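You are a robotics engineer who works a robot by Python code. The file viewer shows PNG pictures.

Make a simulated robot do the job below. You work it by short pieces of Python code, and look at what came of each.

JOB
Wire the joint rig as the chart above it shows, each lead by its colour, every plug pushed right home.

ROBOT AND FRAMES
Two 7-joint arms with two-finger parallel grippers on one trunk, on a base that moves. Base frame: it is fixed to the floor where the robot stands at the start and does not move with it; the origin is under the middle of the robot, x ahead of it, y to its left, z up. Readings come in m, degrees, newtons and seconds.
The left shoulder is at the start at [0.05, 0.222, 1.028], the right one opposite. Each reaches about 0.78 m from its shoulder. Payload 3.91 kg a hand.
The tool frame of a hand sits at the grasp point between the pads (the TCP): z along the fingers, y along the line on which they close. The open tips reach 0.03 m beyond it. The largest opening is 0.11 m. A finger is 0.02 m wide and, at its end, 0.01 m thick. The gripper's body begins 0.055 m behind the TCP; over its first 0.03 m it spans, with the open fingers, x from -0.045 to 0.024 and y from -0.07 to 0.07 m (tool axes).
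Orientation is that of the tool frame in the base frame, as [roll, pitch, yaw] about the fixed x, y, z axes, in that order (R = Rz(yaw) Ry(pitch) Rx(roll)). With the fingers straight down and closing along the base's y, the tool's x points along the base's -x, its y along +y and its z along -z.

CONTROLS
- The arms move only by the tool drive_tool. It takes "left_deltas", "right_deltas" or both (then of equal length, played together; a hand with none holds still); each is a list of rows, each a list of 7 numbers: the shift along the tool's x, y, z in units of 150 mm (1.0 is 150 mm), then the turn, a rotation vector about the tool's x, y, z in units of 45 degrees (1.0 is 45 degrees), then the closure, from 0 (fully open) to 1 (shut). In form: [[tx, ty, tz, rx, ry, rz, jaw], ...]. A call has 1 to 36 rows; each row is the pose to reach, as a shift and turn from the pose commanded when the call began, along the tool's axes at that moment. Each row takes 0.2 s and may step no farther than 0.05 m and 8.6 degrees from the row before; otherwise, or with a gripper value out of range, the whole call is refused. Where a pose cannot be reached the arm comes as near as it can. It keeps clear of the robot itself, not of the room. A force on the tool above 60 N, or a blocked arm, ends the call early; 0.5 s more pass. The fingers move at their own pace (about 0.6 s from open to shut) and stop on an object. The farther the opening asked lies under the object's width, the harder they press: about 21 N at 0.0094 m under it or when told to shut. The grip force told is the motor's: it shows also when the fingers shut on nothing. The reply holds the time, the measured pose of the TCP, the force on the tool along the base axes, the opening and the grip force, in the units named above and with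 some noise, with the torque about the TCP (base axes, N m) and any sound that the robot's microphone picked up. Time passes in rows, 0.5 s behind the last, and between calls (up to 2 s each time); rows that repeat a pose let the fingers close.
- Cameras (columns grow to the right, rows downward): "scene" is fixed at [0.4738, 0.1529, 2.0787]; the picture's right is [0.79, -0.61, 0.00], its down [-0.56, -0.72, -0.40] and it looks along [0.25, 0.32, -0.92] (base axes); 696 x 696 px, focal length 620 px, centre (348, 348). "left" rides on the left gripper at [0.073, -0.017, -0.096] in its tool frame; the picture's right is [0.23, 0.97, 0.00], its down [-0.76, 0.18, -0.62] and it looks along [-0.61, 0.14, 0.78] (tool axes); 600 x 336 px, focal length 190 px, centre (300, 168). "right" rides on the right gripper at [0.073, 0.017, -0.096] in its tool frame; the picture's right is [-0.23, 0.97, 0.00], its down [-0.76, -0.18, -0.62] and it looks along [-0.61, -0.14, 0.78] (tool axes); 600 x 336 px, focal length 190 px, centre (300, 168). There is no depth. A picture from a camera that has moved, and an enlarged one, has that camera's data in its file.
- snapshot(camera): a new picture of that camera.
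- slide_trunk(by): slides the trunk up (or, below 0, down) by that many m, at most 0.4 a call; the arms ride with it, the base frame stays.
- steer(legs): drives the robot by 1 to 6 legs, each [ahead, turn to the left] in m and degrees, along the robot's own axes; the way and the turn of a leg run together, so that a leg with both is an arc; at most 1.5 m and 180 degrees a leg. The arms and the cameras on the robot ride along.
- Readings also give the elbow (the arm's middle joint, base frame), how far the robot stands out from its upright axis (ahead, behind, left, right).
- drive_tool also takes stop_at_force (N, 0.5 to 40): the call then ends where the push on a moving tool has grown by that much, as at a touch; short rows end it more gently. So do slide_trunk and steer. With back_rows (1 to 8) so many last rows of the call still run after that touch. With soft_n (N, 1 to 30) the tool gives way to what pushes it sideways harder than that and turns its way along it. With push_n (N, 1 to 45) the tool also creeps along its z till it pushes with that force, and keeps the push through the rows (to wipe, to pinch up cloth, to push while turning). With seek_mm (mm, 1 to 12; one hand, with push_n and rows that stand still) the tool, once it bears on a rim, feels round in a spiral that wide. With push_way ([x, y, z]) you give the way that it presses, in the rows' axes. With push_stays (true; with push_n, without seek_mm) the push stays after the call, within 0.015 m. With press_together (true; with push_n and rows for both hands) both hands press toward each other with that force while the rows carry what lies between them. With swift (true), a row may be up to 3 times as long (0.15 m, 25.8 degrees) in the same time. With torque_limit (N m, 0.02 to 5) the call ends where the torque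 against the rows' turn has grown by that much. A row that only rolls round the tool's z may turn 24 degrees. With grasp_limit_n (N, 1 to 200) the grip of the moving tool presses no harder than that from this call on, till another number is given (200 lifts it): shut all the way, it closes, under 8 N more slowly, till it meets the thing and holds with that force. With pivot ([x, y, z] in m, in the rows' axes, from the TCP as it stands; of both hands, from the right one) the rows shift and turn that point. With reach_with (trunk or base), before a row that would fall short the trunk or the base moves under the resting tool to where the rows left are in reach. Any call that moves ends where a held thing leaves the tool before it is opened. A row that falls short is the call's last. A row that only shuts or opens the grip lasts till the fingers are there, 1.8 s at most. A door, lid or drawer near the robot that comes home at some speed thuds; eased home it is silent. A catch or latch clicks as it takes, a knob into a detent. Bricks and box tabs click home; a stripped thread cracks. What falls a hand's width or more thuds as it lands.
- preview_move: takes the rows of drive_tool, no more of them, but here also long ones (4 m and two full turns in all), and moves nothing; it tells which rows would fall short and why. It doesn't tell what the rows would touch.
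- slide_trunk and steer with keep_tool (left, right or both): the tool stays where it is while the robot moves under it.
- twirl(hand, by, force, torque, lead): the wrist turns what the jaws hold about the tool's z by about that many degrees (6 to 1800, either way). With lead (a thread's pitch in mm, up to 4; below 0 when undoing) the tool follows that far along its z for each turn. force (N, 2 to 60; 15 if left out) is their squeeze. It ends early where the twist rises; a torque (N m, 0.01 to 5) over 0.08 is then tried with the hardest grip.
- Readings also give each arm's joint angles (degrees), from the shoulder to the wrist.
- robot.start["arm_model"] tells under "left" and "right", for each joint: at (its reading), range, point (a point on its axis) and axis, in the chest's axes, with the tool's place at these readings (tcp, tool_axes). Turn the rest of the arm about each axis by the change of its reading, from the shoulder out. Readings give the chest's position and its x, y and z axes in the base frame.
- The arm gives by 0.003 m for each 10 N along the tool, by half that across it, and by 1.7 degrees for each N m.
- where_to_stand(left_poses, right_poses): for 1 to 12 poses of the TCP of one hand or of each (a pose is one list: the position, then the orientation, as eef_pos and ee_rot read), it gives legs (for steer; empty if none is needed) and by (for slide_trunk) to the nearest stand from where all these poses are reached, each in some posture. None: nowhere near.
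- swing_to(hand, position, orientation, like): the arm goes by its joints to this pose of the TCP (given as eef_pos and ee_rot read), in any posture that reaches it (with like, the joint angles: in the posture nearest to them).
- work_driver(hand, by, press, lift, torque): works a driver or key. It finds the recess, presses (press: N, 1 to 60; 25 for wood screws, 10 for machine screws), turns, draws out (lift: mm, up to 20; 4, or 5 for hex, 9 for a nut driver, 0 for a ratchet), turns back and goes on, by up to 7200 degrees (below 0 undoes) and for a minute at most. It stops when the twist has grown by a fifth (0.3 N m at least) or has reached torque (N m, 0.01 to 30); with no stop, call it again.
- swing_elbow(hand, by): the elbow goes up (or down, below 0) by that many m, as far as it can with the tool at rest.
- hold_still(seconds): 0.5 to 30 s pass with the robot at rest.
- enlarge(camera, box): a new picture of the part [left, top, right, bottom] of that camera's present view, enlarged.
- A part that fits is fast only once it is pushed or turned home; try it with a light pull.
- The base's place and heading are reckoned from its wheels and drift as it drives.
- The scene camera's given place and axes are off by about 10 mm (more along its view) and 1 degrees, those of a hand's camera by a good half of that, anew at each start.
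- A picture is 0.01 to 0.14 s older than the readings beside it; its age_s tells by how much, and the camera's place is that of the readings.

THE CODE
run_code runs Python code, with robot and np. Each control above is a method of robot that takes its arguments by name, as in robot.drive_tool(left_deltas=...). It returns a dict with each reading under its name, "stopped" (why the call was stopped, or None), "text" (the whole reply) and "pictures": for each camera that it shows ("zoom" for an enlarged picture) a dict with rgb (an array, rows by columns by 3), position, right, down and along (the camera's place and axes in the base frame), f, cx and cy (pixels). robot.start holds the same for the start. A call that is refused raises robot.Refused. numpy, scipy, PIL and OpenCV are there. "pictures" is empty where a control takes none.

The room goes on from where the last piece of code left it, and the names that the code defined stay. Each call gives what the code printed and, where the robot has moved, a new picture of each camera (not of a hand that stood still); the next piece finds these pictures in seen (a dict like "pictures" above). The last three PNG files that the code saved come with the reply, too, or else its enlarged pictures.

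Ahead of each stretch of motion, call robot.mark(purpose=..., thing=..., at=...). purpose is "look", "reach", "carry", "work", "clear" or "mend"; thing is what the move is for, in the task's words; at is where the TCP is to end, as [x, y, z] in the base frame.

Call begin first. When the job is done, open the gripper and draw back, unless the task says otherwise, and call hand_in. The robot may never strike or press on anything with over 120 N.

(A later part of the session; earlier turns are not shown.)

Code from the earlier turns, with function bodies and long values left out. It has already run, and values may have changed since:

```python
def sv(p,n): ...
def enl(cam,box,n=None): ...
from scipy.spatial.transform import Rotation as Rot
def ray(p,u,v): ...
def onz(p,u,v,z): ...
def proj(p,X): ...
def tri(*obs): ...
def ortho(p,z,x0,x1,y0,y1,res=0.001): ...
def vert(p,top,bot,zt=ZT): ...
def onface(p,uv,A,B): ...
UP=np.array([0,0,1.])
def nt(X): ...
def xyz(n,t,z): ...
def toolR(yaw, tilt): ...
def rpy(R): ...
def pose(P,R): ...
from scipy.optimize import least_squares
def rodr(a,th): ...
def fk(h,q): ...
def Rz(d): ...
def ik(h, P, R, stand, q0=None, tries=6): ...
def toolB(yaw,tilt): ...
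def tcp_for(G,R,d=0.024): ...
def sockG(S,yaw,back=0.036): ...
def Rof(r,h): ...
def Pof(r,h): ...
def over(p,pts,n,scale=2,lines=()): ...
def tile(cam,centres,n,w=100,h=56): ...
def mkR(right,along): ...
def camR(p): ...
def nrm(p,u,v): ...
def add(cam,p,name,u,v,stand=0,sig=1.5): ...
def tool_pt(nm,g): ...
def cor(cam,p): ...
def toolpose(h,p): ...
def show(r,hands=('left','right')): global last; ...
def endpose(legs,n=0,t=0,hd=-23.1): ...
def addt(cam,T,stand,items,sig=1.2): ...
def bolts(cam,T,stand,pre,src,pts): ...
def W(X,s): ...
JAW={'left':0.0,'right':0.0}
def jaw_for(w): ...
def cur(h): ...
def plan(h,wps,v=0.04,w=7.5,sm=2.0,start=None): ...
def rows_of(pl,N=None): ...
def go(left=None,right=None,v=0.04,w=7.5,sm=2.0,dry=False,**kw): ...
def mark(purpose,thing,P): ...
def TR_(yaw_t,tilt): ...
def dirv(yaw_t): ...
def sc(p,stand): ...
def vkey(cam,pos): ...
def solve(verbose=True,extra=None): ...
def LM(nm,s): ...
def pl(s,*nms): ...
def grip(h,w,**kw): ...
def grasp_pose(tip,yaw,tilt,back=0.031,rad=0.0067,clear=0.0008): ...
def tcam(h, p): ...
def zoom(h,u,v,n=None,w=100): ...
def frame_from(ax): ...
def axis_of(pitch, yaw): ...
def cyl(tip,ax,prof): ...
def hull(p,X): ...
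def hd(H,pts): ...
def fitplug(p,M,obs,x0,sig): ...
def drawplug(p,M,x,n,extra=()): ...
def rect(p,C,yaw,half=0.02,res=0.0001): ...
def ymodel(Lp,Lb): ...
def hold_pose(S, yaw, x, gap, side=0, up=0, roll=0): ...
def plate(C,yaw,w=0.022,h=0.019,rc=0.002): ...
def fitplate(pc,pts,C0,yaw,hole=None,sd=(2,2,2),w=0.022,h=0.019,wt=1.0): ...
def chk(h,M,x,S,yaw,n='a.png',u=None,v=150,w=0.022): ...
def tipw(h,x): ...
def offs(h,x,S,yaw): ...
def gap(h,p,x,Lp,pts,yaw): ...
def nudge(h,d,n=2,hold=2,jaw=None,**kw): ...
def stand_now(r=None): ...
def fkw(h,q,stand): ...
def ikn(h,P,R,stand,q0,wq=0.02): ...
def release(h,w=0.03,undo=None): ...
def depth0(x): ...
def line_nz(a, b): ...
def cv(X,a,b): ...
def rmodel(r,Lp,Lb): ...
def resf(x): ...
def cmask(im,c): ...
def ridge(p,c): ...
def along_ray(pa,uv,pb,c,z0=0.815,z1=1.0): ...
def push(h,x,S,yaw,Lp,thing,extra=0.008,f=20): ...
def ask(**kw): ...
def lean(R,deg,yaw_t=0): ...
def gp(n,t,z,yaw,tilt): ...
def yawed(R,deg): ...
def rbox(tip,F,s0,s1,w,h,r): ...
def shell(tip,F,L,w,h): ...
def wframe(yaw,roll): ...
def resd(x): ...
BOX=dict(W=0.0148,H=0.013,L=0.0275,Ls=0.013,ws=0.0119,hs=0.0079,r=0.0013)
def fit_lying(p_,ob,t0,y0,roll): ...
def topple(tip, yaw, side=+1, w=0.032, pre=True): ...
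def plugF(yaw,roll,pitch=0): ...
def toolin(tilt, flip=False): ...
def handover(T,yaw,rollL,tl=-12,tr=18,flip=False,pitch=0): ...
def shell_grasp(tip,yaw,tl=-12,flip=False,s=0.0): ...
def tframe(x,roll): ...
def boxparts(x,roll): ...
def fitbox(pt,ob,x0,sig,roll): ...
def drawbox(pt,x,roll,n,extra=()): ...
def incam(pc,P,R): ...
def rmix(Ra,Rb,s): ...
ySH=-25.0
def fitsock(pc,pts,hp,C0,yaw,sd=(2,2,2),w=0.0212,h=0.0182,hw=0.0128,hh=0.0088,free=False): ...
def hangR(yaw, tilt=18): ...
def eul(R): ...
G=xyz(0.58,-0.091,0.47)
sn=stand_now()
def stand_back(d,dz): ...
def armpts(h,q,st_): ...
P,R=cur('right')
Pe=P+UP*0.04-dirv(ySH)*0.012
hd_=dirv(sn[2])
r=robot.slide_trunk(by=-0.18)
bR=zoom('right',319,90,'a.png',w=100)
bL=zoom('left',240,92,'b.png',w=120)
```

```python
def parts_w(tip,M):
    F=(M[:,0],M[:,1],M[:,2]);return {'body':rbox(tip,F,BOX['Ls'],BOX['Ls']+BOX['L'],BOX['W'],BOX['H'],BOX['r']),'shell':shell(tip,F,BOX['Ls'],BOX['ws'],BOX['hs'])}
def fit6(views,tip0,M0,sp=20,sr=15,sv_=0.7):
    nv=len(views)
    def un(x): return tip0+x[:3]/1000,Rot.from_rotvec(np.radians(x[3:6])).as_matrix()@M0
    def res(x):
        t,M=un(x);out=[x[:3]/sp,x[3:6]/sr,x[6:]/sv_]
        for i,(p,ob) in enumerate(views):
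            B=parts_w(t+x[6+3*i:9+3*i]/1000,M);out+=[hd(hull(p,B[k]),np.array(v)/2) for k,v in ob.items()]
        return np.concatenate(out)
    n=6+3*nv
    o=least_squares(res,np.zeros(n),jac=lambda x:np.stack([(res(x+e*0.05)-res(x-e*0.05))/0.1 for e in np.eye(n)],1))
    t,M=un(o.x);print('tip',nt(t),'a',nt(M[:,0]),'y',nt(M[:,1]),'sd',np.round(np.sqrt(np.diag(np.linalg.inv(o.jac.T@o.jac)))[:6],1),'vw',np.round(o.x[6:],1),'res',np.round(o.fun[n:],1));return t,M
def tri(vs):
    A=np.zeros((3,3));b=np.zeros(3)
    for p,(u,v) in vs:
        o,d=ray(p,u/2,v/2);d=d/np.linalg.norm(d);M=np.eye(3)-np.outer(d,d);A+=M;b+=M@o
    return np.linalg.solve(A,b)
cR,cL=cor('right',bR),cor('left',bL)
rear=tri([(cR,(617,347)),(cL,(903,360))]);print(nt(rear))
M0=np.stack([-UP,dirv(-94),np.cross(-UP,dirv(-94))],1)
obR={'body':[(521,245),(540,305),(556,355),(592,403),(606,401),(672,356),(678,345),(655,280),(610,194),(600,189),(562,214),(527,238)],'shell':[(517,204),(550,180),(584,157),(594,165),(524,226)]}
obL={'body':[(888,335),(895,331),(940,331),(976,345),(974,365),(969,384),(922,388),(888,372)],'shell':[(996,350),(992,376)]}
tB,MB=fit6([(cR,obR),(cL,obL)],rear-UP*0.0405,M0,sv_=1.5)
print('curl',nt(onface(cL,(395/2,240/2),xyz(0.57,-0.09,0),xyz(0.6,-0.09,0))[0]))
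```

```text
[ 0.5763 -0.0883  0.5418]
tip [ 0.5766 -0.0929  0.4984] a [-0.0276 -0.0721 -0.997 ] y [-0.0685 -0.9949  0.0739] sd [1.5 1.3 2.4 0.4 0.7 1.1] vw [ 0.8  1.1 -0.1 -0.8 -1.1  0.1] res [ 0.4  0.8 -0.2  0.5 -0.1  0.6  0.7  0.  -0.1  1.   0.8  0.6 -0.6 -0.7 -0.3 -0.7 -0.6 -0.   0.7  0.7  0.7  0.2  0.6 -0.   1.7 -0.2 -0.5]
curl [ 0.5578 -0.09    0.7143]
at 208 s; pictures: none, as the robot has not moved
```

```python
tau=22
Rg=MB@toolin(tau);Pg=tB-MB[:,0]*0.031-Rg[:,2]*0.023;Ppre=Pg-Rg[:,2]*0.05
print(nt(Pg),nt(Ppre),nt(Rg[:,2]))
P,R=cur('right');sn=stand_now()
def zswing(Ra,Rb):
    v=np.cross(Ra[:,2],Rb[:,2]);ang=np.arctan2(np.linalg.norm(v),Ra[:,2]@Rb[:,2]);rv=v/np.linalg.norm(v)*ang
    Rm=Rot.from_rotvec(rv).as_matrix()@Ra;D=Rm.T@Rb;return rv,np.degrees(np.arctan2(D[1,0],D[0,0]))
rv,ro=zswing(R,Rg);print(np.degrees(np.linalg.norm(rv)),ro)
def simpath(h,poses,q,st_):
    for Pp,Rp in poses:
        q,e=ikn(h,Pp,Rp,st_,q);A=armpts(h,q,st_);print(np.round(q),round(e,1),'el',np.round(A[3],2),'wr',np.round(A[5],2))
for rr in (ro,ro-360*np.sign(ro)):
    print('roll',rr)
    poses=[(P+(Ppre-P)*s,Rot.from_rotvec(rv*s).as_matrix()@R@Rz(rr*s)) for s in np.linspace(0,1,13)[1:]]
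    simpath('right',poses,last['right_joint angles'],sn)
    rows=[[float(x) for x in np.r_[R.T@(p-P)/0.15,np.degrees(Rot.from_matrix(R.T@r_).as_rotvec())/45,JAW['right']]] for p,r_ in poses]
    try: print(robot.preview_move(right_deltas=rows)['text'])
    except Exception as e: print(e)
```

```text
[ 0.5565 -0.0886  0.5383] [ 0.5108 -0.0839  0.558 ] [ 0.9143 -0.0923 -0.3944]
49.825908444673935 159.5355308003668
roll 159.5355308003668
[ 118.   22. -125.  126.   76.  -65.  134.] 0.0 el [ 0.37 -0.29  1.07] wr [ 0.42 -0.05  0.91]
[ 113.   22. -125.  128.   66.  -67.  152.] 0.0 el [ 0.38 -0.29  1.05] wr [ 0.41 -0.05  0.89]
[ 108.   23. -125.  129.   56.  -70.  170.] 0.0 el [ 0.39 -0.3   1.02] wr [ 0.4  -0.05  0.87]
[  84.   31. -107.  129.   40.  -87.  172.] 0.0 el [ 0.37 -0.33  0.91] wr [ 0.39 -0.05  0.85]
[ 61.  34. -91. 129.  23. -95. 172.] 0.0 el [ 0.33 -0.34  0.82] wr [ 0.38 -0.05  0.82]
[ 41.  33. -76. 128.   7. -95. 172.] 0.0 el [ 0.28 -0.33  0.75] wr [ 0.37 -0.06  0.8 ]
[ 22.  29. -62. 126.  -8. -89. 172.] 0.0 el [ 0.22 -0.3   0.7 ] wr [ 0.36 -0.06  0.77]
[  5.  22. -48. 123. -20. -78. 172.] 0.0 el [ 0.16 -0.25  0.67] wr [ 0.36 -0.06  0.74]
[ -9.  10. -35. 120. -28. -62. 172.] 0.0 el [ 0.1  -0.18  0.65] wr [ 0.35 -0.06  0.72]
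[-19.  -3. -23. 116. -31. -44. 172.] 0.0 el [ 0.06 -0.11  0.66] wr [ 0.35 -0.06  0.69]
[-24. -13. -15. 112. -27. -29. 172.] 0.0 el [ 0.05 -0.06  0.67] wr [ 0.34 -0.06  0.66]
[-25. -18.  -9. 107. -17. -17. 172.] 0.0 el [ 0.05 -0.04  0.68] wr [ 0.34 -0.07  0.63]
right hand would fall short: row 10, 11, 12 (row 10: the arm would meet the robot's body; short by 0.015 m and 13.0 degrees; another posture of the arm reaches the last pose; with reach_with the robot looks for a place from which the rows are in reach)
roll -200.4644691996332
[ 120.   20. -127.  126.   77.  -62.  104.] 0.0 el [ 0.37 -0.28  1.08] wr [ 0.42 -0.05  0.91]
[ 120.   18. -131.  128.   68.  -60.   96.] 0.0 el [ 0.38 -0.27  1.08] wr [ 0.41 -0.05  0.89]
[ 119.   14. -135.  129.   58.  -59.   88.] 0.0 el [ 0.38 -0.25  1.07] wr [ 0.4  -0.05  0.87]
[ 118.    9. -140.  129.   49.  -59.   81.] 0.0 el [ 0.39 -0.23  1.07] wr [ 0.39 -0.05  0.85]
[ 117.    4. -145.  129.   41.  -60.   75.] 0.0 el [ 0.4  -0.21  1.06] wr [ 0.38 -0.05  0.82]
[ 112.    3. -147.  128.   33.  -66.   63.] 0.0 el [ 0.41 -0.2   1.04] wr [ 0.37 -0.06  0.8 ]
[ 105.    5. -147.  126.   26.  -73.   46.] 0.0 el [ 0.42 -0.22  1.01] wr [ 0.36 -0.06  0.77]
[  98.    6. -147.  123.   19.  -79.   29.] 0.0 el [ 0.42 -0.23  0.97] wr [ 0.36 -0.06  0.74]
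[  92.    8. -147.  120.   12.  -84.   11.] 0.0 el [ 0.42 -0.23  0.94] wr [ 0.35 -0.06  0.72]
[  86.    9. -147.  116.    5.  -88.   -7.] 0.0 el [ 0.42 -0.24  0.91] wr [ 0.35 -0.06  0.69]
[  80.   10. -147.  112.   -1.  -90.  -24.] 0.0 el [ 0.41 -0.24  0.88] wr [ 0.34 -0.06  0.66]
[  75.   10. -147.  107.   -8.  -92.  -41.] 0.0 el [ 0.4  -0.24  0.85] wr [ 0.34 -0.07  0.63]
right hand would fall short: row 11, 12 (row 11: the arm would meet the robot's body; short by 0.002 m and 35.0 degrees; another posture of the arm reaches the last pose; with reach_with the robot looks for a place from which the rows are in reach)
at 208 s; pictures: scene
```

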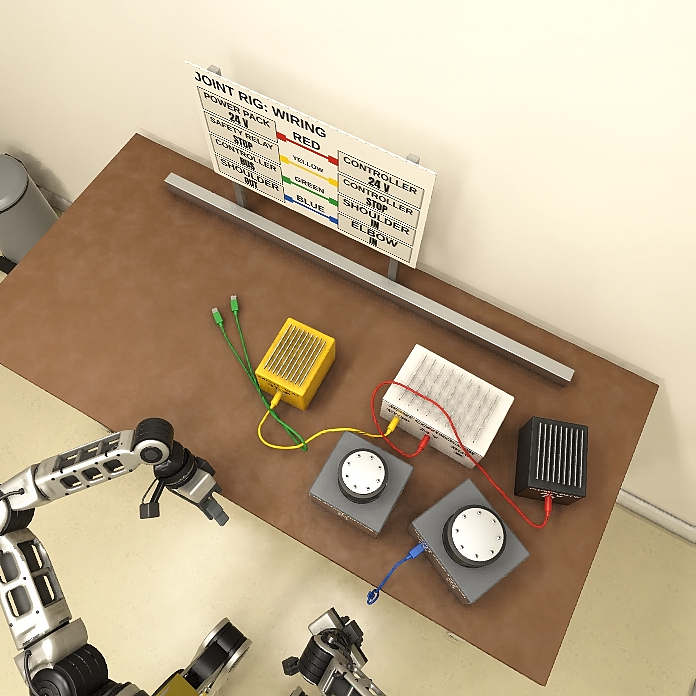

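```python
def toolw(h,q,st_):
    p,r_,pts=fk(h,q);C=xyz(st_[0],st_[1],st_[3]);Rc=Rz(st_[2]+23.1);return C+Rc@p,Rc@r_
HP=np.array([[0,0,0.03],[0.01,0.03,0.03],[-0.01,0.03,0.03],[0.01,-0.03,0.03],[-0.01,-0.03,0.03],[-0.045,0.07,-0.055],[-0.045,-0.07,-0.055],[0.024,0.07,-0.055],[0.024,-0.07,-0.055],[0.095,0.04,-0.09],[0.095,-0.01,-0.09]])
q0_=np.array(last['right_joint angles'])
for like in ([10,25,-55,105,-50,-45,-100],[35,35,-80,105,-35,-60,-80],[50,30,-100,105,-25,-70,-70]):
    q1_,e=ikn('right',Ppre,Rg,sn,like);print('target',np.round(q1_),e)
    for s in np.linspace(0,1,9):
        q=q0_+(q1_-q0_)*s;Pp,Rp=toolw('right',q,sn);A=armpts('right',q,sn);H_=np.array([nt(Pp+Rp@x) for x in HP])
        print('  ',np.round(nt(Pp),3),'max n',round(H_[:,0].max(),3),'el',np.round(A[3],2),'wr',np.round(A[5],2))
```

```text
target [   3.   27.  -57.  107.  -47.  -55. -106.] 0.001991373286456177
   [ 0.487 -0.075  0.753] max n 0.54 el [ 0.36 -0.29  1.08] wr [ 0.43 -0.05  0.93]
   [ 0.506 -0.023  0.725] max n 0.537 el [ 0.39 -0.29  1.02] wr [ 0.43 -0.03  0.9 ]
   [0.521 0.022 0.708] max n 0.567 el [ 0.4  -0.3   0.95] wr [ 0.43 -0.02  0.87]
   [0.536 0.052 0.697] max n 0.579 el [ 0.39 -0.3   0.88] wr [ 0.43 -0.02  0.84]
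   [0.551 0.06  0.685] max n 0.595 el [ 0.36 -0.3   0.81] wr [ 0.43 -0.02  0.81]
   [0.563 0.046 0.667] max n 0.605 el [ 0.32 -0.29  0.76] wr [ 0.42 -0.02  0.77]
   [0.564 0.013 0.637] max n 0.603 el [ 0.27 -0.29  0.72] wr [ 0.4  -0.03  0.73]
   [ 0.548 -0.033  0.599] max n 0.583 el [ 0.21 -0.28  0.69] wr [ 0.38 -0.05  0.68]
   [ 0.511 -0.084  0.558] max n 0.544 el [ 0.14 -0.27  0.67] wr [ 0.34 -0.07  0.63]
target [ 28.  34. -87. 107. -39. -71. -87.] 0.0019197913707197421
   [ 0.487 -0.075  0.753] max n 0.54 el [ 0.36 -0.29  1.08] wr [ 0.43 -0.05  0.93]
   [ 0.511 -0.055  0.725] max n 0.536 el [ 0.38 -0.3   1.03] wr [ 0.44 -0.05  0.9 ]
   [ 0.531 -0.037  0.699] max n 0.571 el [ 0.39 -0.31  0.97] wr [ 0.44 -0.04  0.87]
   [ 0.546 -0.026  0.674] max n 0.589 el [ 0.39 -0.31  0.92] wr [ 0.44 -0.04  0.83]
   [ 0.557 -0.023  0.651] max n 0.599 el [ 0.37 -0.32  0.87] wr [ 0.43 -0.05  0.79]
   [ 0.56  -0.029  0.627] max n 0.603 el [ 0.35 -0.32  0.82] wr [ 0.42 -0.05  0.75]
   [ 0.554 -0.043  0.603] max n 0.595 el [ 0.31 -0.32  0.78] wr [ 0.4  -0.05  0.71]
   [ 0.538 -0.062  0.579] max n 0.575 el [ 0.27 -0.32  0.74] wr [ 0.37 -0.06  0.67]
   [ 0.511 -0.084  0.558] max n 0.544 el [ 0.23 -0.32  0.72] wr [ 0.34 -0.07  0.63]
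target [  45.   32. -107.  107.  -32.  -79.  -75.] 0.001680986433378721
   [ 0.487 -0.075  0.753] max n 0.54 el [ 0.36 -0.29  1.08] wr [ 0.43 -0.05  0.93]
   [ 0.512 -0.072  0.725] max n 0.534 el [ 0.38 -0.3   1.04] wr [ 0.44 -0.05  0.9 ]
   [ 0.533 -0.069  0.697] max n 0.57 el [ 0.39 -0.3   0.99] wr [ 0.44 -0.05  0.86]
   [ 0.548 -0.067  0.669] max n 0.589 el [ 0.39 -0.31  0.95] wr [ 0.44 -0.05  0.82]
   [ 0.556 -0.067  0.642] max n 0.599 el [ 0.38 -0.32  0.9 ] wr [ 0.43 -0.06  0.79]
   [ 0.557 -0.07   0.617] max n 0.6 el [ 0.37 -0.32  0.86] wr [ 0.42 -0.06  0.75]
   [ 0.55  -0.074  0.595] max n 0.592 el [ 0.35 -0.32  0.82] wr [ 0.4  -0.06  0.71]
   [ 0.535 -0.079  0.575] max n 0.573 el [ 0.32 -0.32  0.79] wr [ 0.37 -0.06  0.67]
   [ 0.511 -0.084  0.558] max n 0.544 el [ 0.29 -0.32  0.76] wr [ 0.34 -0.07  0.63]
at 208 s; pictures: none, as the robot has not moved
```

```python
def prev(h,poses):
    P,R=cur(h)
    rows=[[float(x) for x in np.r_[R.T@(p-P)/0.15,np.degrees(Rot.from_matrix(R.T@r_).as_rotvec())/45,JAW[h]]] for p,r_ in poses]
    try: return robot.preview_move(**{h+'_deltas':rows})['text']
    except Exception as e: return str(e)
def rollpath(P,R,P2,R2,sign,n=12):
    rv,ro=zswing(R,R2)
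    if np.sign(ro)!=sign: ro+=360*sign
    return [(P+(P2-P)*s,Rot.from_rotvec(rv*s).as_matrix()@R@Rz(ro*s)) for s in np.linspace(0,1,n+1)[1:]]
for tau in (22,30,36):
  for dy in (0,12):
    Rg=Rz(dy)@MB@toolin(tau);Pg=tB-MB[:,0]*0.031-Rg[:,2]*0.023;Ppre=Pg-Rg[:,2]*0.05
    print(tau,dy,prev('right',rollpath(P,R,Ppre,Rg,-1,24)+[(Pg,Rg)])[:170])
```

```text
22 0 right hand would fall short: row 22, 23, 24, 25 (row 22: the arm would meet the robot's body; short by 0.001 m and 36.0 degrees; another posture of the arm reaches the la
22 12 right hand would fall short: row 21, 22, 23, 24, 25 (row 21: the arm would meet the robot's body; short by 0.001 m and 22.0 degrees; another posture of the arm reaches th
30 0 right hand would fall short: row 22, 23, 24, 25 (row 22: the arm would meet the robot's body; short by 0.001 m and 37.0 degrees; another posture of the arm reaches the la
30 12 right hand would fall short: row 21, 22, 23, 24, 25 (row 21: the arm would meet the robot's body; short by 0.001 m and 28.0 degrees; another posture of the arm reaches th
36 0 right hand would fall short: row 22, 23, 24, 25 (row 22: the arm would meet the robot's body; short by 0.001 m and 39.0 degrees; another posture of the arm reaches the la
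36 12 right hand would fall short: row 21, 22, 23, 24, 25 (row 21: the arm would meet the robot's body; short by 0.001 m and 31.0 degrees; another posture of the arm reaches th
at 208 s; pictures: scene
```

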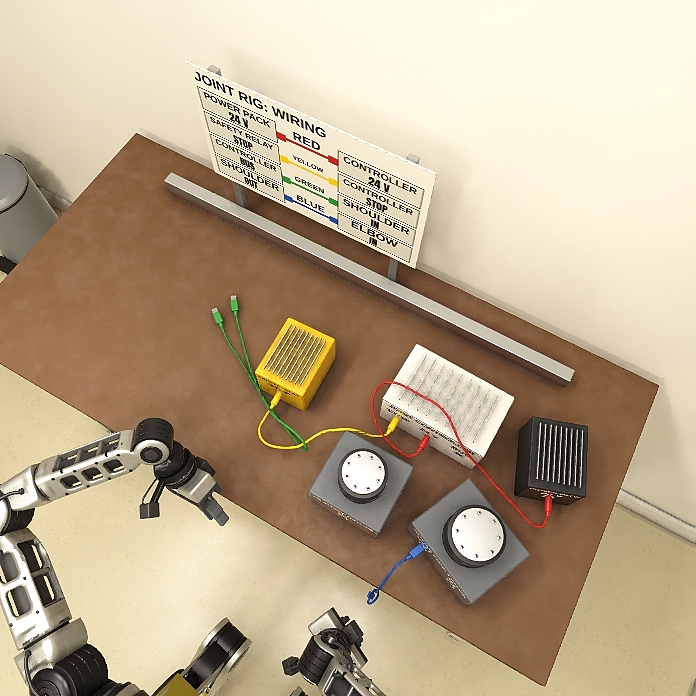

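```python
tau=24
Rg=MB@toolin(tau);Pg=tB-MB[:,0]*0.031-Rg[:,2]*0.023;Ppre=Pg-Rg[:,2]*0.085
q1_,e=ikn('right',Ppre,Rg,sn,[5,28,-58,110,-47,-55,-105]);print('target',np.round(q1_),e)
cab=np.array([(0.577,-0.089,z) for z in np.arange(0.5,0.82,0.01)]+[(0.555,-0.09,0.715)])
for s in np.linspace(0,1,13):
    q=q0_+(q1_-q0_)*s;Pp,Rp=toolw('right',q,sn);A=armpts('right',q,sn);H_=np.array([nt(Pp+Rp@x) for x in HP])
    print('  ',np.round(nt(Pp),3),'max n',round(H_[:,0].max(),3),'to lead',round(np.linalg.norm(H_[:,None]-cab[None],axis=2).min(),3),'el',np.round(A[3],2),'wr',np.round(A[5],2))
```

```text
target [   1.   30.  -59.  115.  -45.  -61. -109.] 0.001434616915442706
   [ 0.487 -0.075  0.753] max n 0.54 to lead 0.052 el [ 0.36 -0.29  1.08] wr [ 0.43 -0.05  0.93]
   [ 0.495 -0.043  0.731] max n 0.521 to lead 0.045 el [ 0.38 -0.29  1.04] wr [ 0.43 -0.04  0.91]
   [ 0.501 -0.012  0.713] max n 0.542 to lead 0.041 el [ 0.39 -0.3   0.99] wr [ 0.43 -0.03  0.89]
   [0.506 0.016 0.701] max n 0.555 to lead 0.06 el [ 0.39 -0.3   0.94] wr [ 0.42 -0.03  0.87]
   [0.512 0.037 0.691] max n 0.556 to lead 0.064 el [ 0.39 -0.3   0.9 ] wr [ 0.42 -0.02  0.85]
   [0.518 0.051 0.684] max n 0.56 to lead 0.082 el [ 0.37 -0.3   0.85] wr [ 0.41 -0.02  0.83]
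   [0.525 0.055 0.676] max n 0.568 to lead 0.068 el [ 0.35 -0.3   0.81] wr [ 0.41 -0.02  0.8 ]
   [0.53  0.05  0.666] max n 0.573 to lead 0.053 el [ 0.33 -0.3   0.77] wr [ 0.4  -0.02  0.78]
   [0.533 0.036 0.653] max n 0.574 to lead 0.047 el [ 0.29 -0.3   0.74] wr [ 0.39 -0.03  0.76]
   [0.531 0.014 0.636] max n 0.57 to lead 0.052 el [ 0.26 -0.3   0.72] wr [ 0.37 -0.03  0.73]
   [ 0.522 -0.015  0.616] max n 0.558 to lead 0.058 el [ 0.22 -0.29  0.7 ] wr [ 0.36 -0.04  0.71]
   [ 0.505 -0.047  0.595] max n 0.54 to lead 0.046 el [ 0.17 -0.29  0.68] wr [ 0.34 -0.05  0.68]
   [ 0.48  -0.081  0.575] max n 0.514 to lead 0.07 el [ 0.13 -0.29  0.68] wr [ 0.31 -0.06  0.66]
at 208 s; pictures: none, as the robot has not moved
```

```python
mark('mend','hanging blue lead plug',Ppre)
r=robot.swing_to(hand='right',position=[float(x) for x in Ppre],orientation=eul(Rg),like=[float(x) for x in q1_]);show(r,('right',))
P,R=cur('right');print(nt(P-Ppre)*1000,np.degrees(Rot.from_matrix(R@Rg.T).as_rotvec()))
pp=robot.snapshot(camera='right')['pictures']['right'];uv=proj(cor('right',pp),tB-MB[:,0]*0.025);print(uv)
bR2=zoom('right',uv[0],uv[1],'a.png',w=100)
bL2=zoom('left',270,92,'b.png',w=80)
```

```text
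t 213.3 stopped: None base [0.086, 0.1192, 13.0] chest z 0.9455
  right ntz [ 0.4793 -0.0805  0.5747] rot [170.8, -64.3, 27.4] F [0.0, 0.2, -0.3] T [0.01, 0.02, -0.02] open 0.0341 0.0 q [1.5, 29.6, -58.8, 114.6, -45.0, -60.8, -108.9]
  extra {'stops so far': 1}
[-1.4546 -0.7731  0.5371] [0.1871 0.0337 0.0685]
[301.6188 114.5302]
at 213 s; pictures: scene, right, a.png, b.png
```

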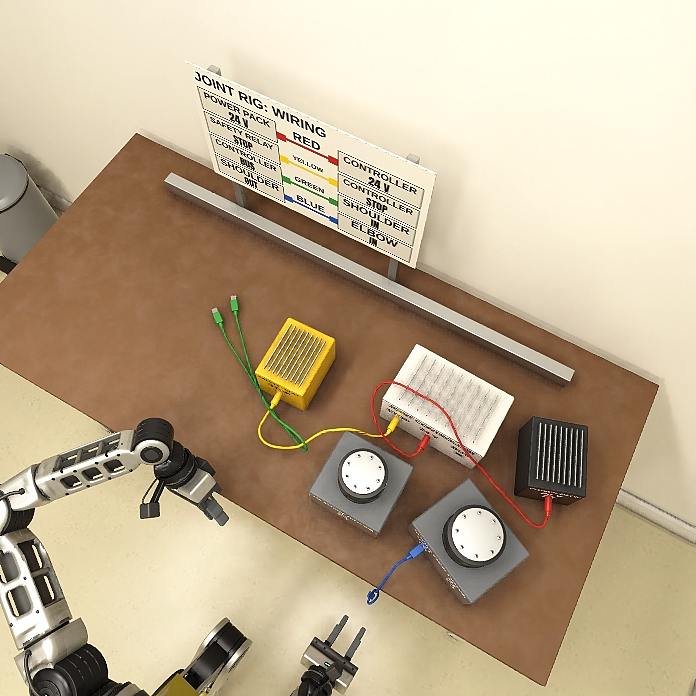

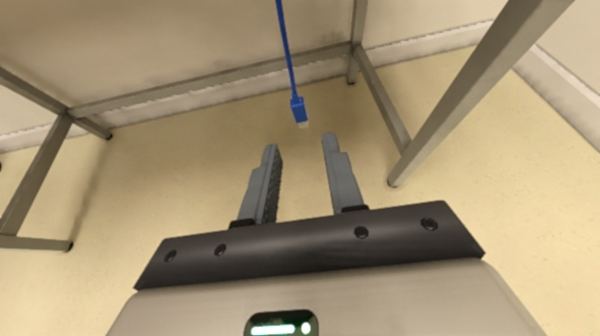

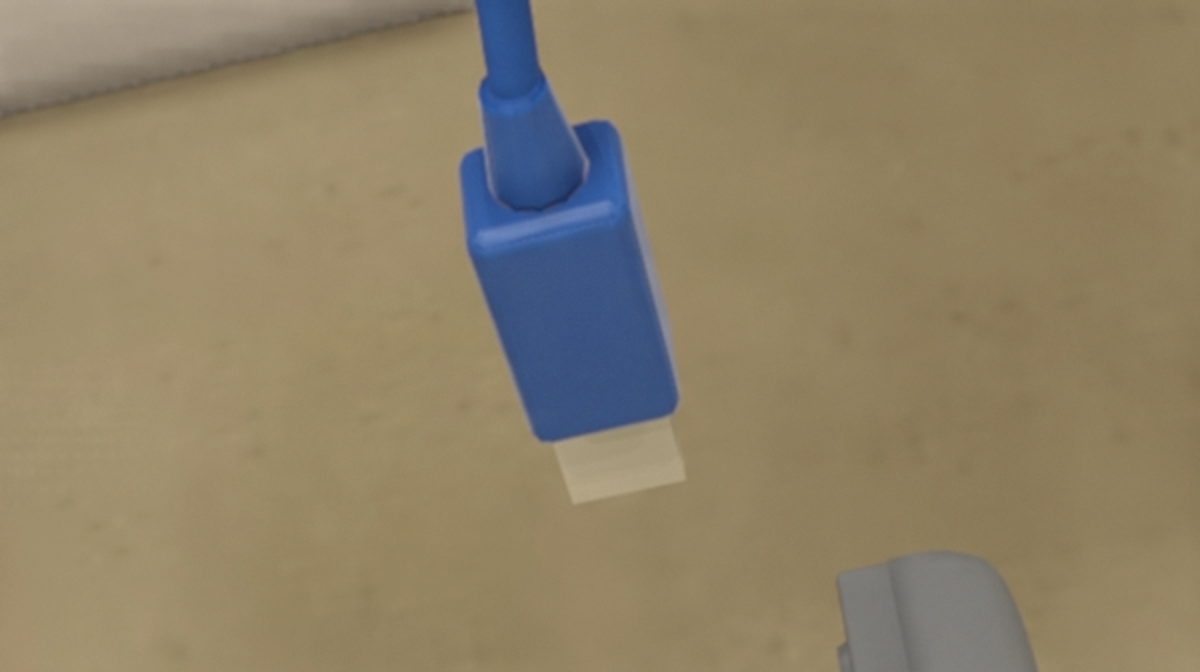

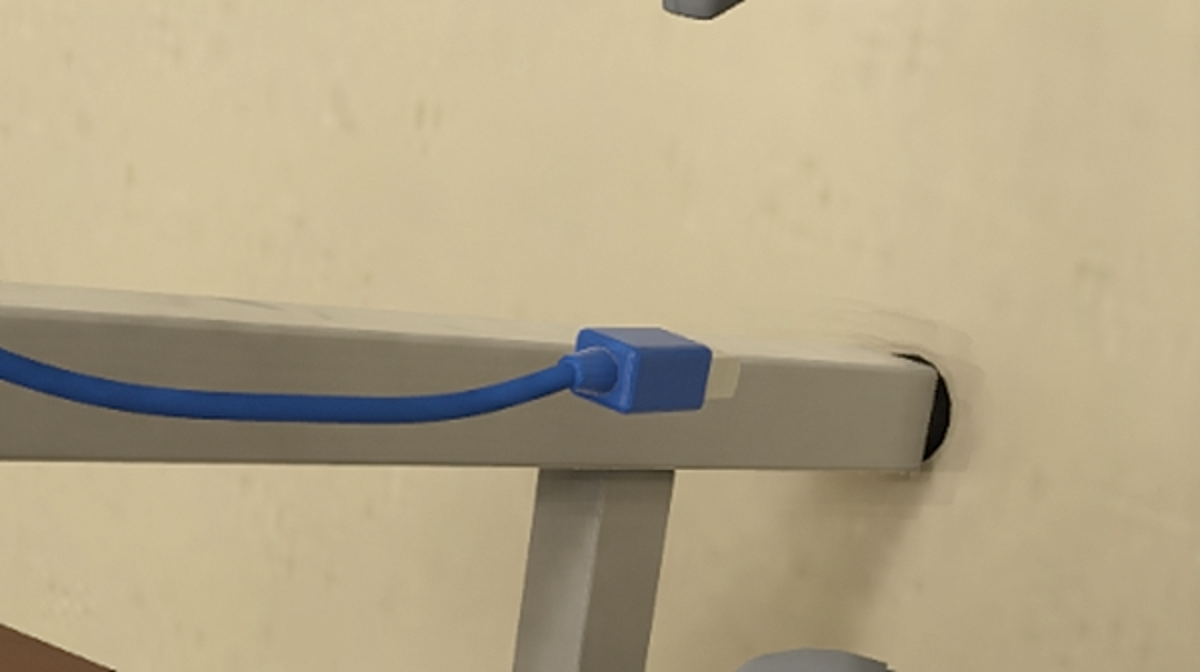

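```python
obR2={'body':[(461,170),(466,250),(500,345),(532,432),(548,442),(610,430),(668,415),(678,402),(650,260),(620,135),(608,121),(470,153)],'shell':[(556,450),(574,503),(630,492),(686,479),(684,462),(672,425)]}
obL2={'body':[(580,332),(590,327),(658,328),(711,348),(708,380),(701,407),(628,413),(578,392)],'shell':[(741,358),(734,397)]}
tB2,MB2=fit6([(cor('right',bR2),obR2),(cor('left',bL2),obL2),(cR,obR)],tB,MB,sv_=1.5)
tB3,MB3=fit6([(cor('right',bR2),obR2)],tB2,MB2,sp=1.5,sr=1.0,sv_=0.01)
Rg=MB3@toolin(tau);Pg=tB3-MB3[:,0]*0.031-Rg[:,2]*0.023
go(right=[(Pg,Rg,None,0.025)],dry=True)
mark('mend','hanging blue lead plug',Pg)
r=go(right=[(Pg-Rg[:,2]*0.03,Rg,None,0.03),(Pg,Rg,None,0.02)],sm=1.5)
bR3=zoom('right',305,158,'a.png',w=120)
```

```text
tip [ 0.5769 -0.092   0.5005] a [-0.0259 -0.0704 -0.9972] y [-0.0647 -0.9953  0.072 ] sd [1.  0.9 1.3 0.3 0.4 0.6] vw [ 0.9  1.1  1.5 -1.2 -1.3 -0.5  0.3  0.2 -1.1] res [ 0.3 -0.9 -0.3  0.4  0.8  0.   1.1 -0.1  0.1 -0.8 -0.2  0.3  0.6 -0.4 -0.9 -0.8 -0.6  2.4  0.7  0.5  0.8  0.6  0.3  1.   0.4  1.6 -0.  -0.4  0.4  1.   0.1
  0.7  0.2  0.8  0.8  0.2 -0.   1.1  0.8  0.6 -0.7 -0.7 -0.2 -0.5 -0.6]
tip [ 0.5783 -0.0913  0.5016] a [-0.0352 -0.0696 -0.997 ] y [-0.0619 -0.9955  0.0717] sd [0.5 0.2 0.8 0.3 0.6 0.6] vw [0. 0. 0.] res [ 0.2 -1.1 -0.5  0.3  0.7 -0.1  0.9 -0.2 -0.  -0.9  0.1  0.5  0.6 -0.1 -0.6 -0.8 -0.7  2.2]
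6 every row is in reach
t 214.6 stopped: None base [0.0859, 0.1192, 13.0] chest z 0.9455
  right ntz [ 0.5605 -0.0855  0.5424] rot [170.3, -64.0, 27.9] F [0.2, 0.6, -0.1] T [-0.01, 0.02, -0.01] open 0.0341 0.1 q [11.8, 22.7, -56.9, 96.3, -39.7, -52.1, -107.8]
  extra {"right joints allow a turn about the tool's z of": [40.0, -130.0], 'stops so far': 1}
   err right [ 2.4862  0.0987 -0.5347] [-0.0876 -0.233  -0.5259]
at 215 s; pictures: scene, right, a.png
```

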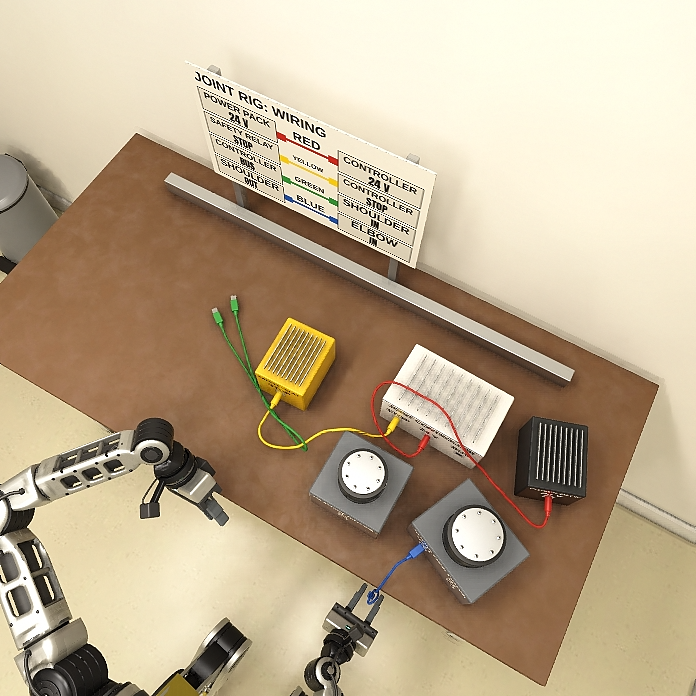

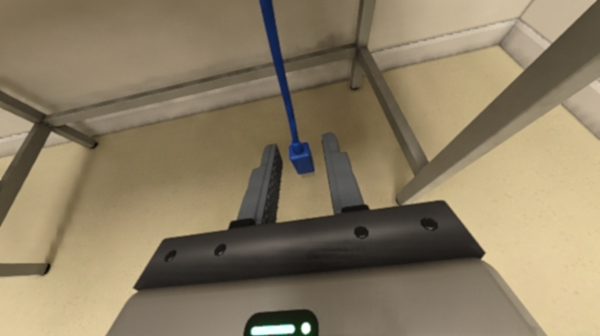

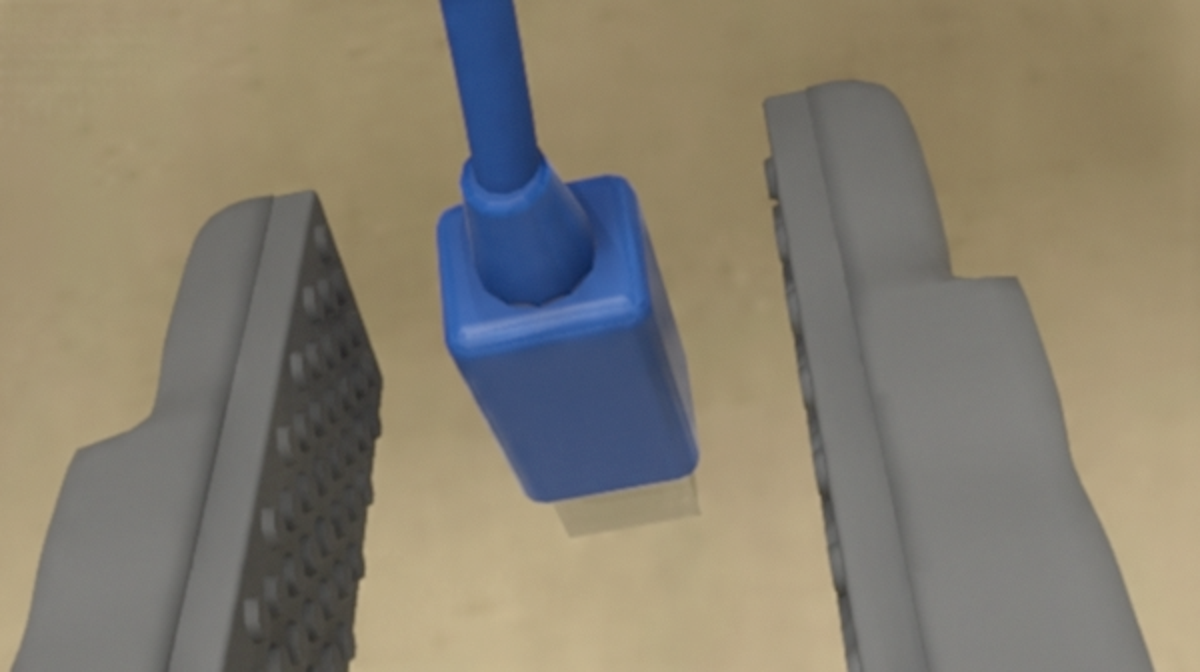

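```python
ob={'body':np.array([(437,225),(445,340),(485,420),(525,493),(545,503),(615,490),(688,476),(698,460),(684,355),(635,190),(620,175),(448,209)])/2,'shell':np.array([(556,508),(571,537),(635,526),(701,514),(695,480)])/2}
xB=fitbox(tcam('right',bR3),ob,[-28.3,0,35.6,24,0],np.array([3,2,3,2,2.]),0);print(depth0(xB))
assert abs(xB[0]+28.3)<3 and 18<depth0(xB)<26
P,R=cur('right');mark('mend','hanging blue lead plug',P)
r=grip('right',0.0)
bR4=zoom('right',305,158,'a.png',w=100)
```

```text
fit [-28.7388  -0.0148  32.4319  23.9396   0.023 ] sd [0.57 0.13 0.58 0.51 0.24] res [-0.6 -0.8 -0.   0.7 -0.1  0.3  0.5 -0.1 -0.5 -1.   0.1  0.6  0.1 -0.3 -0.3 -0.2  1. ]
19.67283746136834
t 215.6 stopped: None base [0.086, 0.1192, 13.0] chest z 0.9455
  right ntz [ 0.5602 -0.0856  0.5424] rot [170.3, -64.0, 28.2] F [1.2, -1.0, -0.2] T [0.01, 0.0, -0.01] open 0.0141 21.6 q [11.8, 23.0, -56.9, 96.4, -39.5, -51.8, -107.9]
  extra {'left_mean force': [0.0, -0.1, 0.11], 'right_mean force': [0.02, 0.08, 0.23], "right joints allow a turn about the tool's z of": [40.0, -130.0], 'stops so far': 1}
at 216 s; pictures: scene, right, a.png
```

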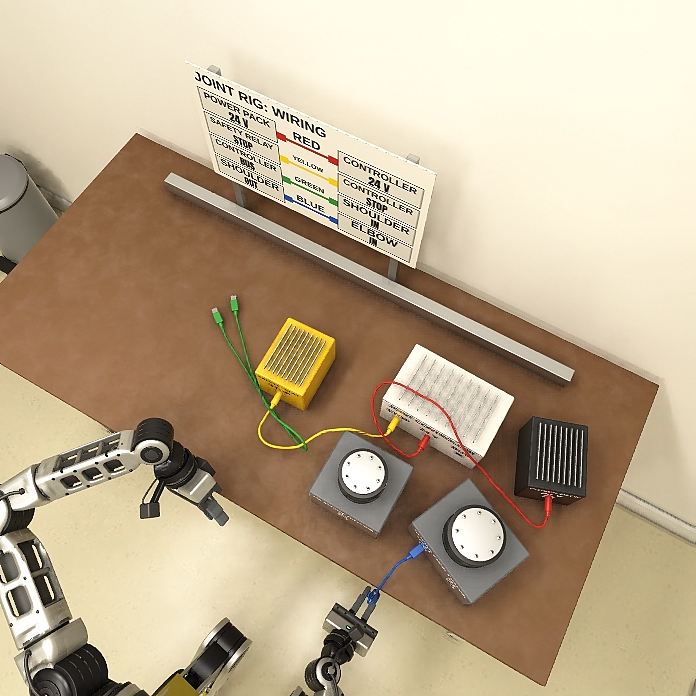

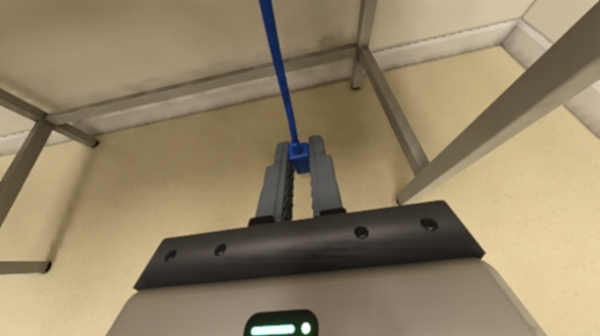

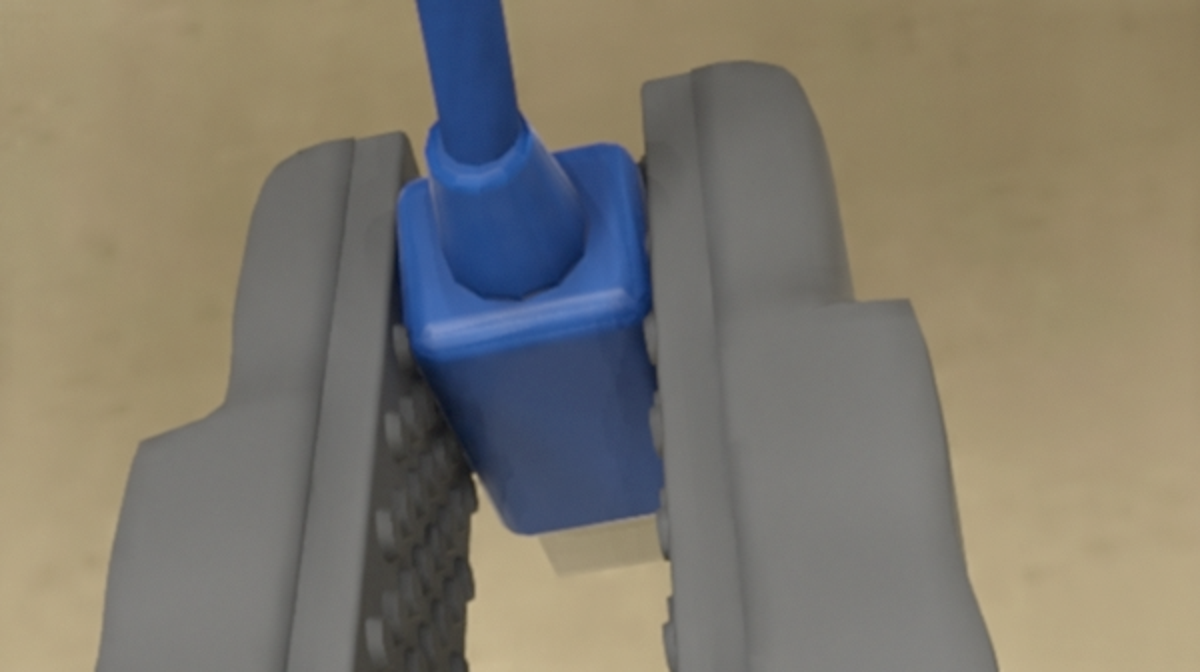

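```python
eL=zoom('left',184,164,'a.png',w=60)
SE=xyz(0.658,0.030,0.8703)
P,R=cur('right')
Pa,Ra=hold_pose(SE,0,xB,0.016)
rv,ro=zswing(R,Ra)
if ro<0: ro+=360
print(ro,np.degrees(np.linalg.norm(rv)))
Rs=lambda s:Rot.from_rotvec(rv*s).as_matrix()@R@Rz(ro*s)
from scipy.interpolate import CubicSpline
kn=np.array([nt(P),(0.525,-0.055,0.63),(0.505,-0.01,0.75),(0.51,0.02,0.86),(0.55,0.03,0.905),nt(Pa)])
ks=np.array([0,0.2,0.45,0.7,0.87,1]);cs=CubicSpline(ks,kn,bc_type='natural')
poses=[(xyz(*cs(s)),Rs(min(1,s/0.87))) for s in np.linspace(0,1,31)[1:]]
print(prev('right',poses))
for p,r_ in poses[::2]:
    H_=np.array([nt(p+r_@x) for x in np.vstack([HP,xB[:3]/1000])]);d=np.hypot(np.maximum(0,0.583-H_[:,0]),np.maximum(0,np.abs(H_[:,2]-0.804)-0.015)).min()
    print(np.round(nt(p),3),'table gap',round(d,3))
```

```text
180.44810347176764 40.576360846021224
right hand would fall short: row 27, 28, 29, 30 (row 27: joint 3, 7 at its end (1 is at the shoulder); short by 0.004 m and 77.0 degrees; another posture of the arm reaches the last pose; with reach_with the robot looks for a place from which the rows are in reach)
[ 0.554 -0.083  0.556] table gap 0.125
[ 0.541 -0.072  0.585] table gap 0.107
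[ 0.53  -0.061  0.615] table gap 0.098
[ 0.521 -0.049  0.646] table gap 0.086
[ 0.514 -0.037  0.677] table gap 0.067
[ 0.509 -0.024  0.71 ] table gap 0.064
[ 0.506 -0.013  0.742] table gap 0.059
[ 0.503 -0.002  0.773] table gap 0.04
[0.502 0.006 0.804] table gap 0.038
[0.504 0.014 0.833] table gap 0.039
[0.51 0.02 0.86] table gap 0.044
[0.521 0.025 0.885] table gap 0.055
[0.538 0.029 0.901] table gap 0.063
[0.561 0.03  0.905] table gap 0.057
[0.588 0.03  0.895] table gap 0.045
at 216 s; pictures: scene, a.png
```

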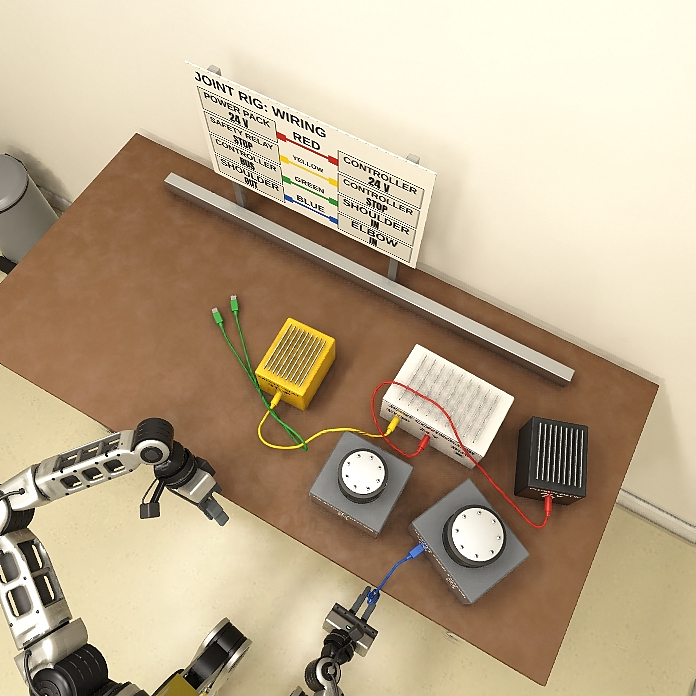

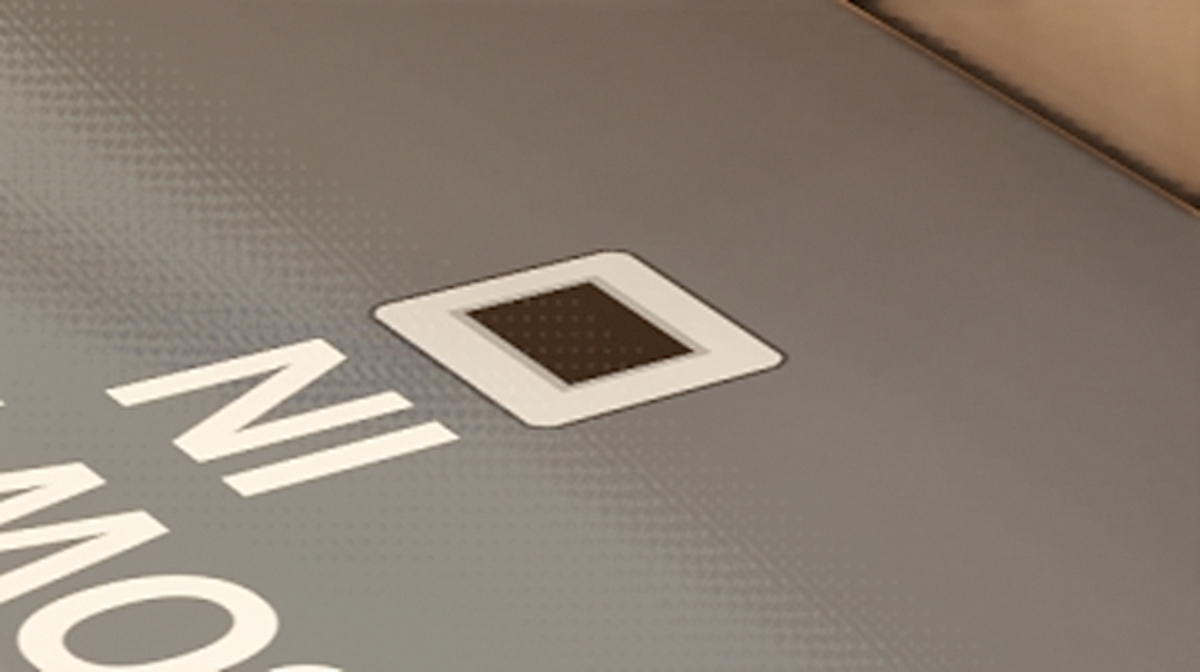

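```python
sn=stand_now()
simpath('right',poses[1::2],last['right_joint angles'],sn)
cE=cor('left',eL)
SE2=fitsock(cE,[(376,314),(385,305),(500,277),(605,251),(625,254),(700,302),(782,358),(775,366),(660,397),(552,427),(530,423),(450,370)],[(466,314),(530,297),(589,282),(640,316),(693,351),(630,369),(571,385),(520,351)],SE,0,sd=(4,4,1));print(nt(SE2))
```

```text
[   9.   23.  -53.  106.  -33.  -57. -105.] 0.0 el [ 0.17 -0.26  0.67] wr [ 0.38 -0.06  0.66]
[   6.   20.  -49.  113.  -28.  -63. -101.] 0.0 el [ 0.16 -0.24  0.66] wr [ 0.37 -0.05  0.7 ]
[  4.  15. -46. 119. -25. -71. -97.] 0.0 el [ 0.16 -0.22  0.66] wr [ 0.37 -0.04  0.74]
[  3.   8. -43. 124. -23. -79. -93.] 0.0 el [ 0.16 -0.18  0.65] wr [ 0.37 -0.03  0.78]
[  3.  -1. -40. 127. -24. -87. -88.] 0.0 el [ 0.17 -0.14  0.65] wr [ 0.37 -0.02  0.82]
[  4. -10. -39. 129. -28. -96. -83.] 0.0 el [ 0.18 -0.09  0.66] wr [ 0.37 -0.01  0.86]
[   6.  -20.  -38.  129.  -32. -103.  -77.] 0.0 el [ 0.2  -0.05  0.67] wr [0.38 0.   0.9 ]
[  14.  -23.  -38.  128.  -32. -114.  -63.] 0.0 el [ 0.24 -0.04  0.69] wr [0.38 0.01 0.94]
[  18.  -23.  -38.  127.  -30. -115.  -47.] 29.0 el [ 0.25 -0.04  0.69] wr [0.39 0.01 0.94]
[  21.  -23.  -37.  124.  -26. -115.  -31.] 58.1 el [ 0.27 -0.05  0.7 ] wr [0.4  0.01 0.95]
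[  27.  -23.  -35.  119.  -21. -115.  -15.] 83.1 el [ 0.29 -0.05  0.71] wr [0.42 0.02 0.96]
[  36.  -23.  -32.  111.  -14. -115.    3.] 100.3 el [ 0.33 -0.06  0.74] wr [0.46 0.02 0.98]
[  48.  -23.  -29.   97.   -5. -115.   23.] 104.1 el [ 0.37 -0.07  0.78] wr [0.5  0.03 1.01]
[  55.  -23.  -27.   88.   -0. -115.   25.] 85.7 el [ 0.39 -0.07  0.81] wr [0.54 0.04 1.03]
[  79.   -0.  -53.   89.   50. -115.   58.] 0.0 el [ 0.43 -0.19  0.9 ] wr [0.53 0.03 1.06]
shift [-4.4766  8.4799  1.4155  0.0122  0.0025] sd [0.52 0.85 0.48 0.05 0.05] res [ 0.4 -0.2  0.1 -0.9  0.2  1.6 -0.7 -1.4 -0.7 -1.9 -0.9 -0.3 -0.8 -1.4 -1.6 -0.4 -0.3  0.9  0.5  0.4]
[0.6535 0.0385 0.8717]
at 216 s; pictures: none, as the robot has not moved
```

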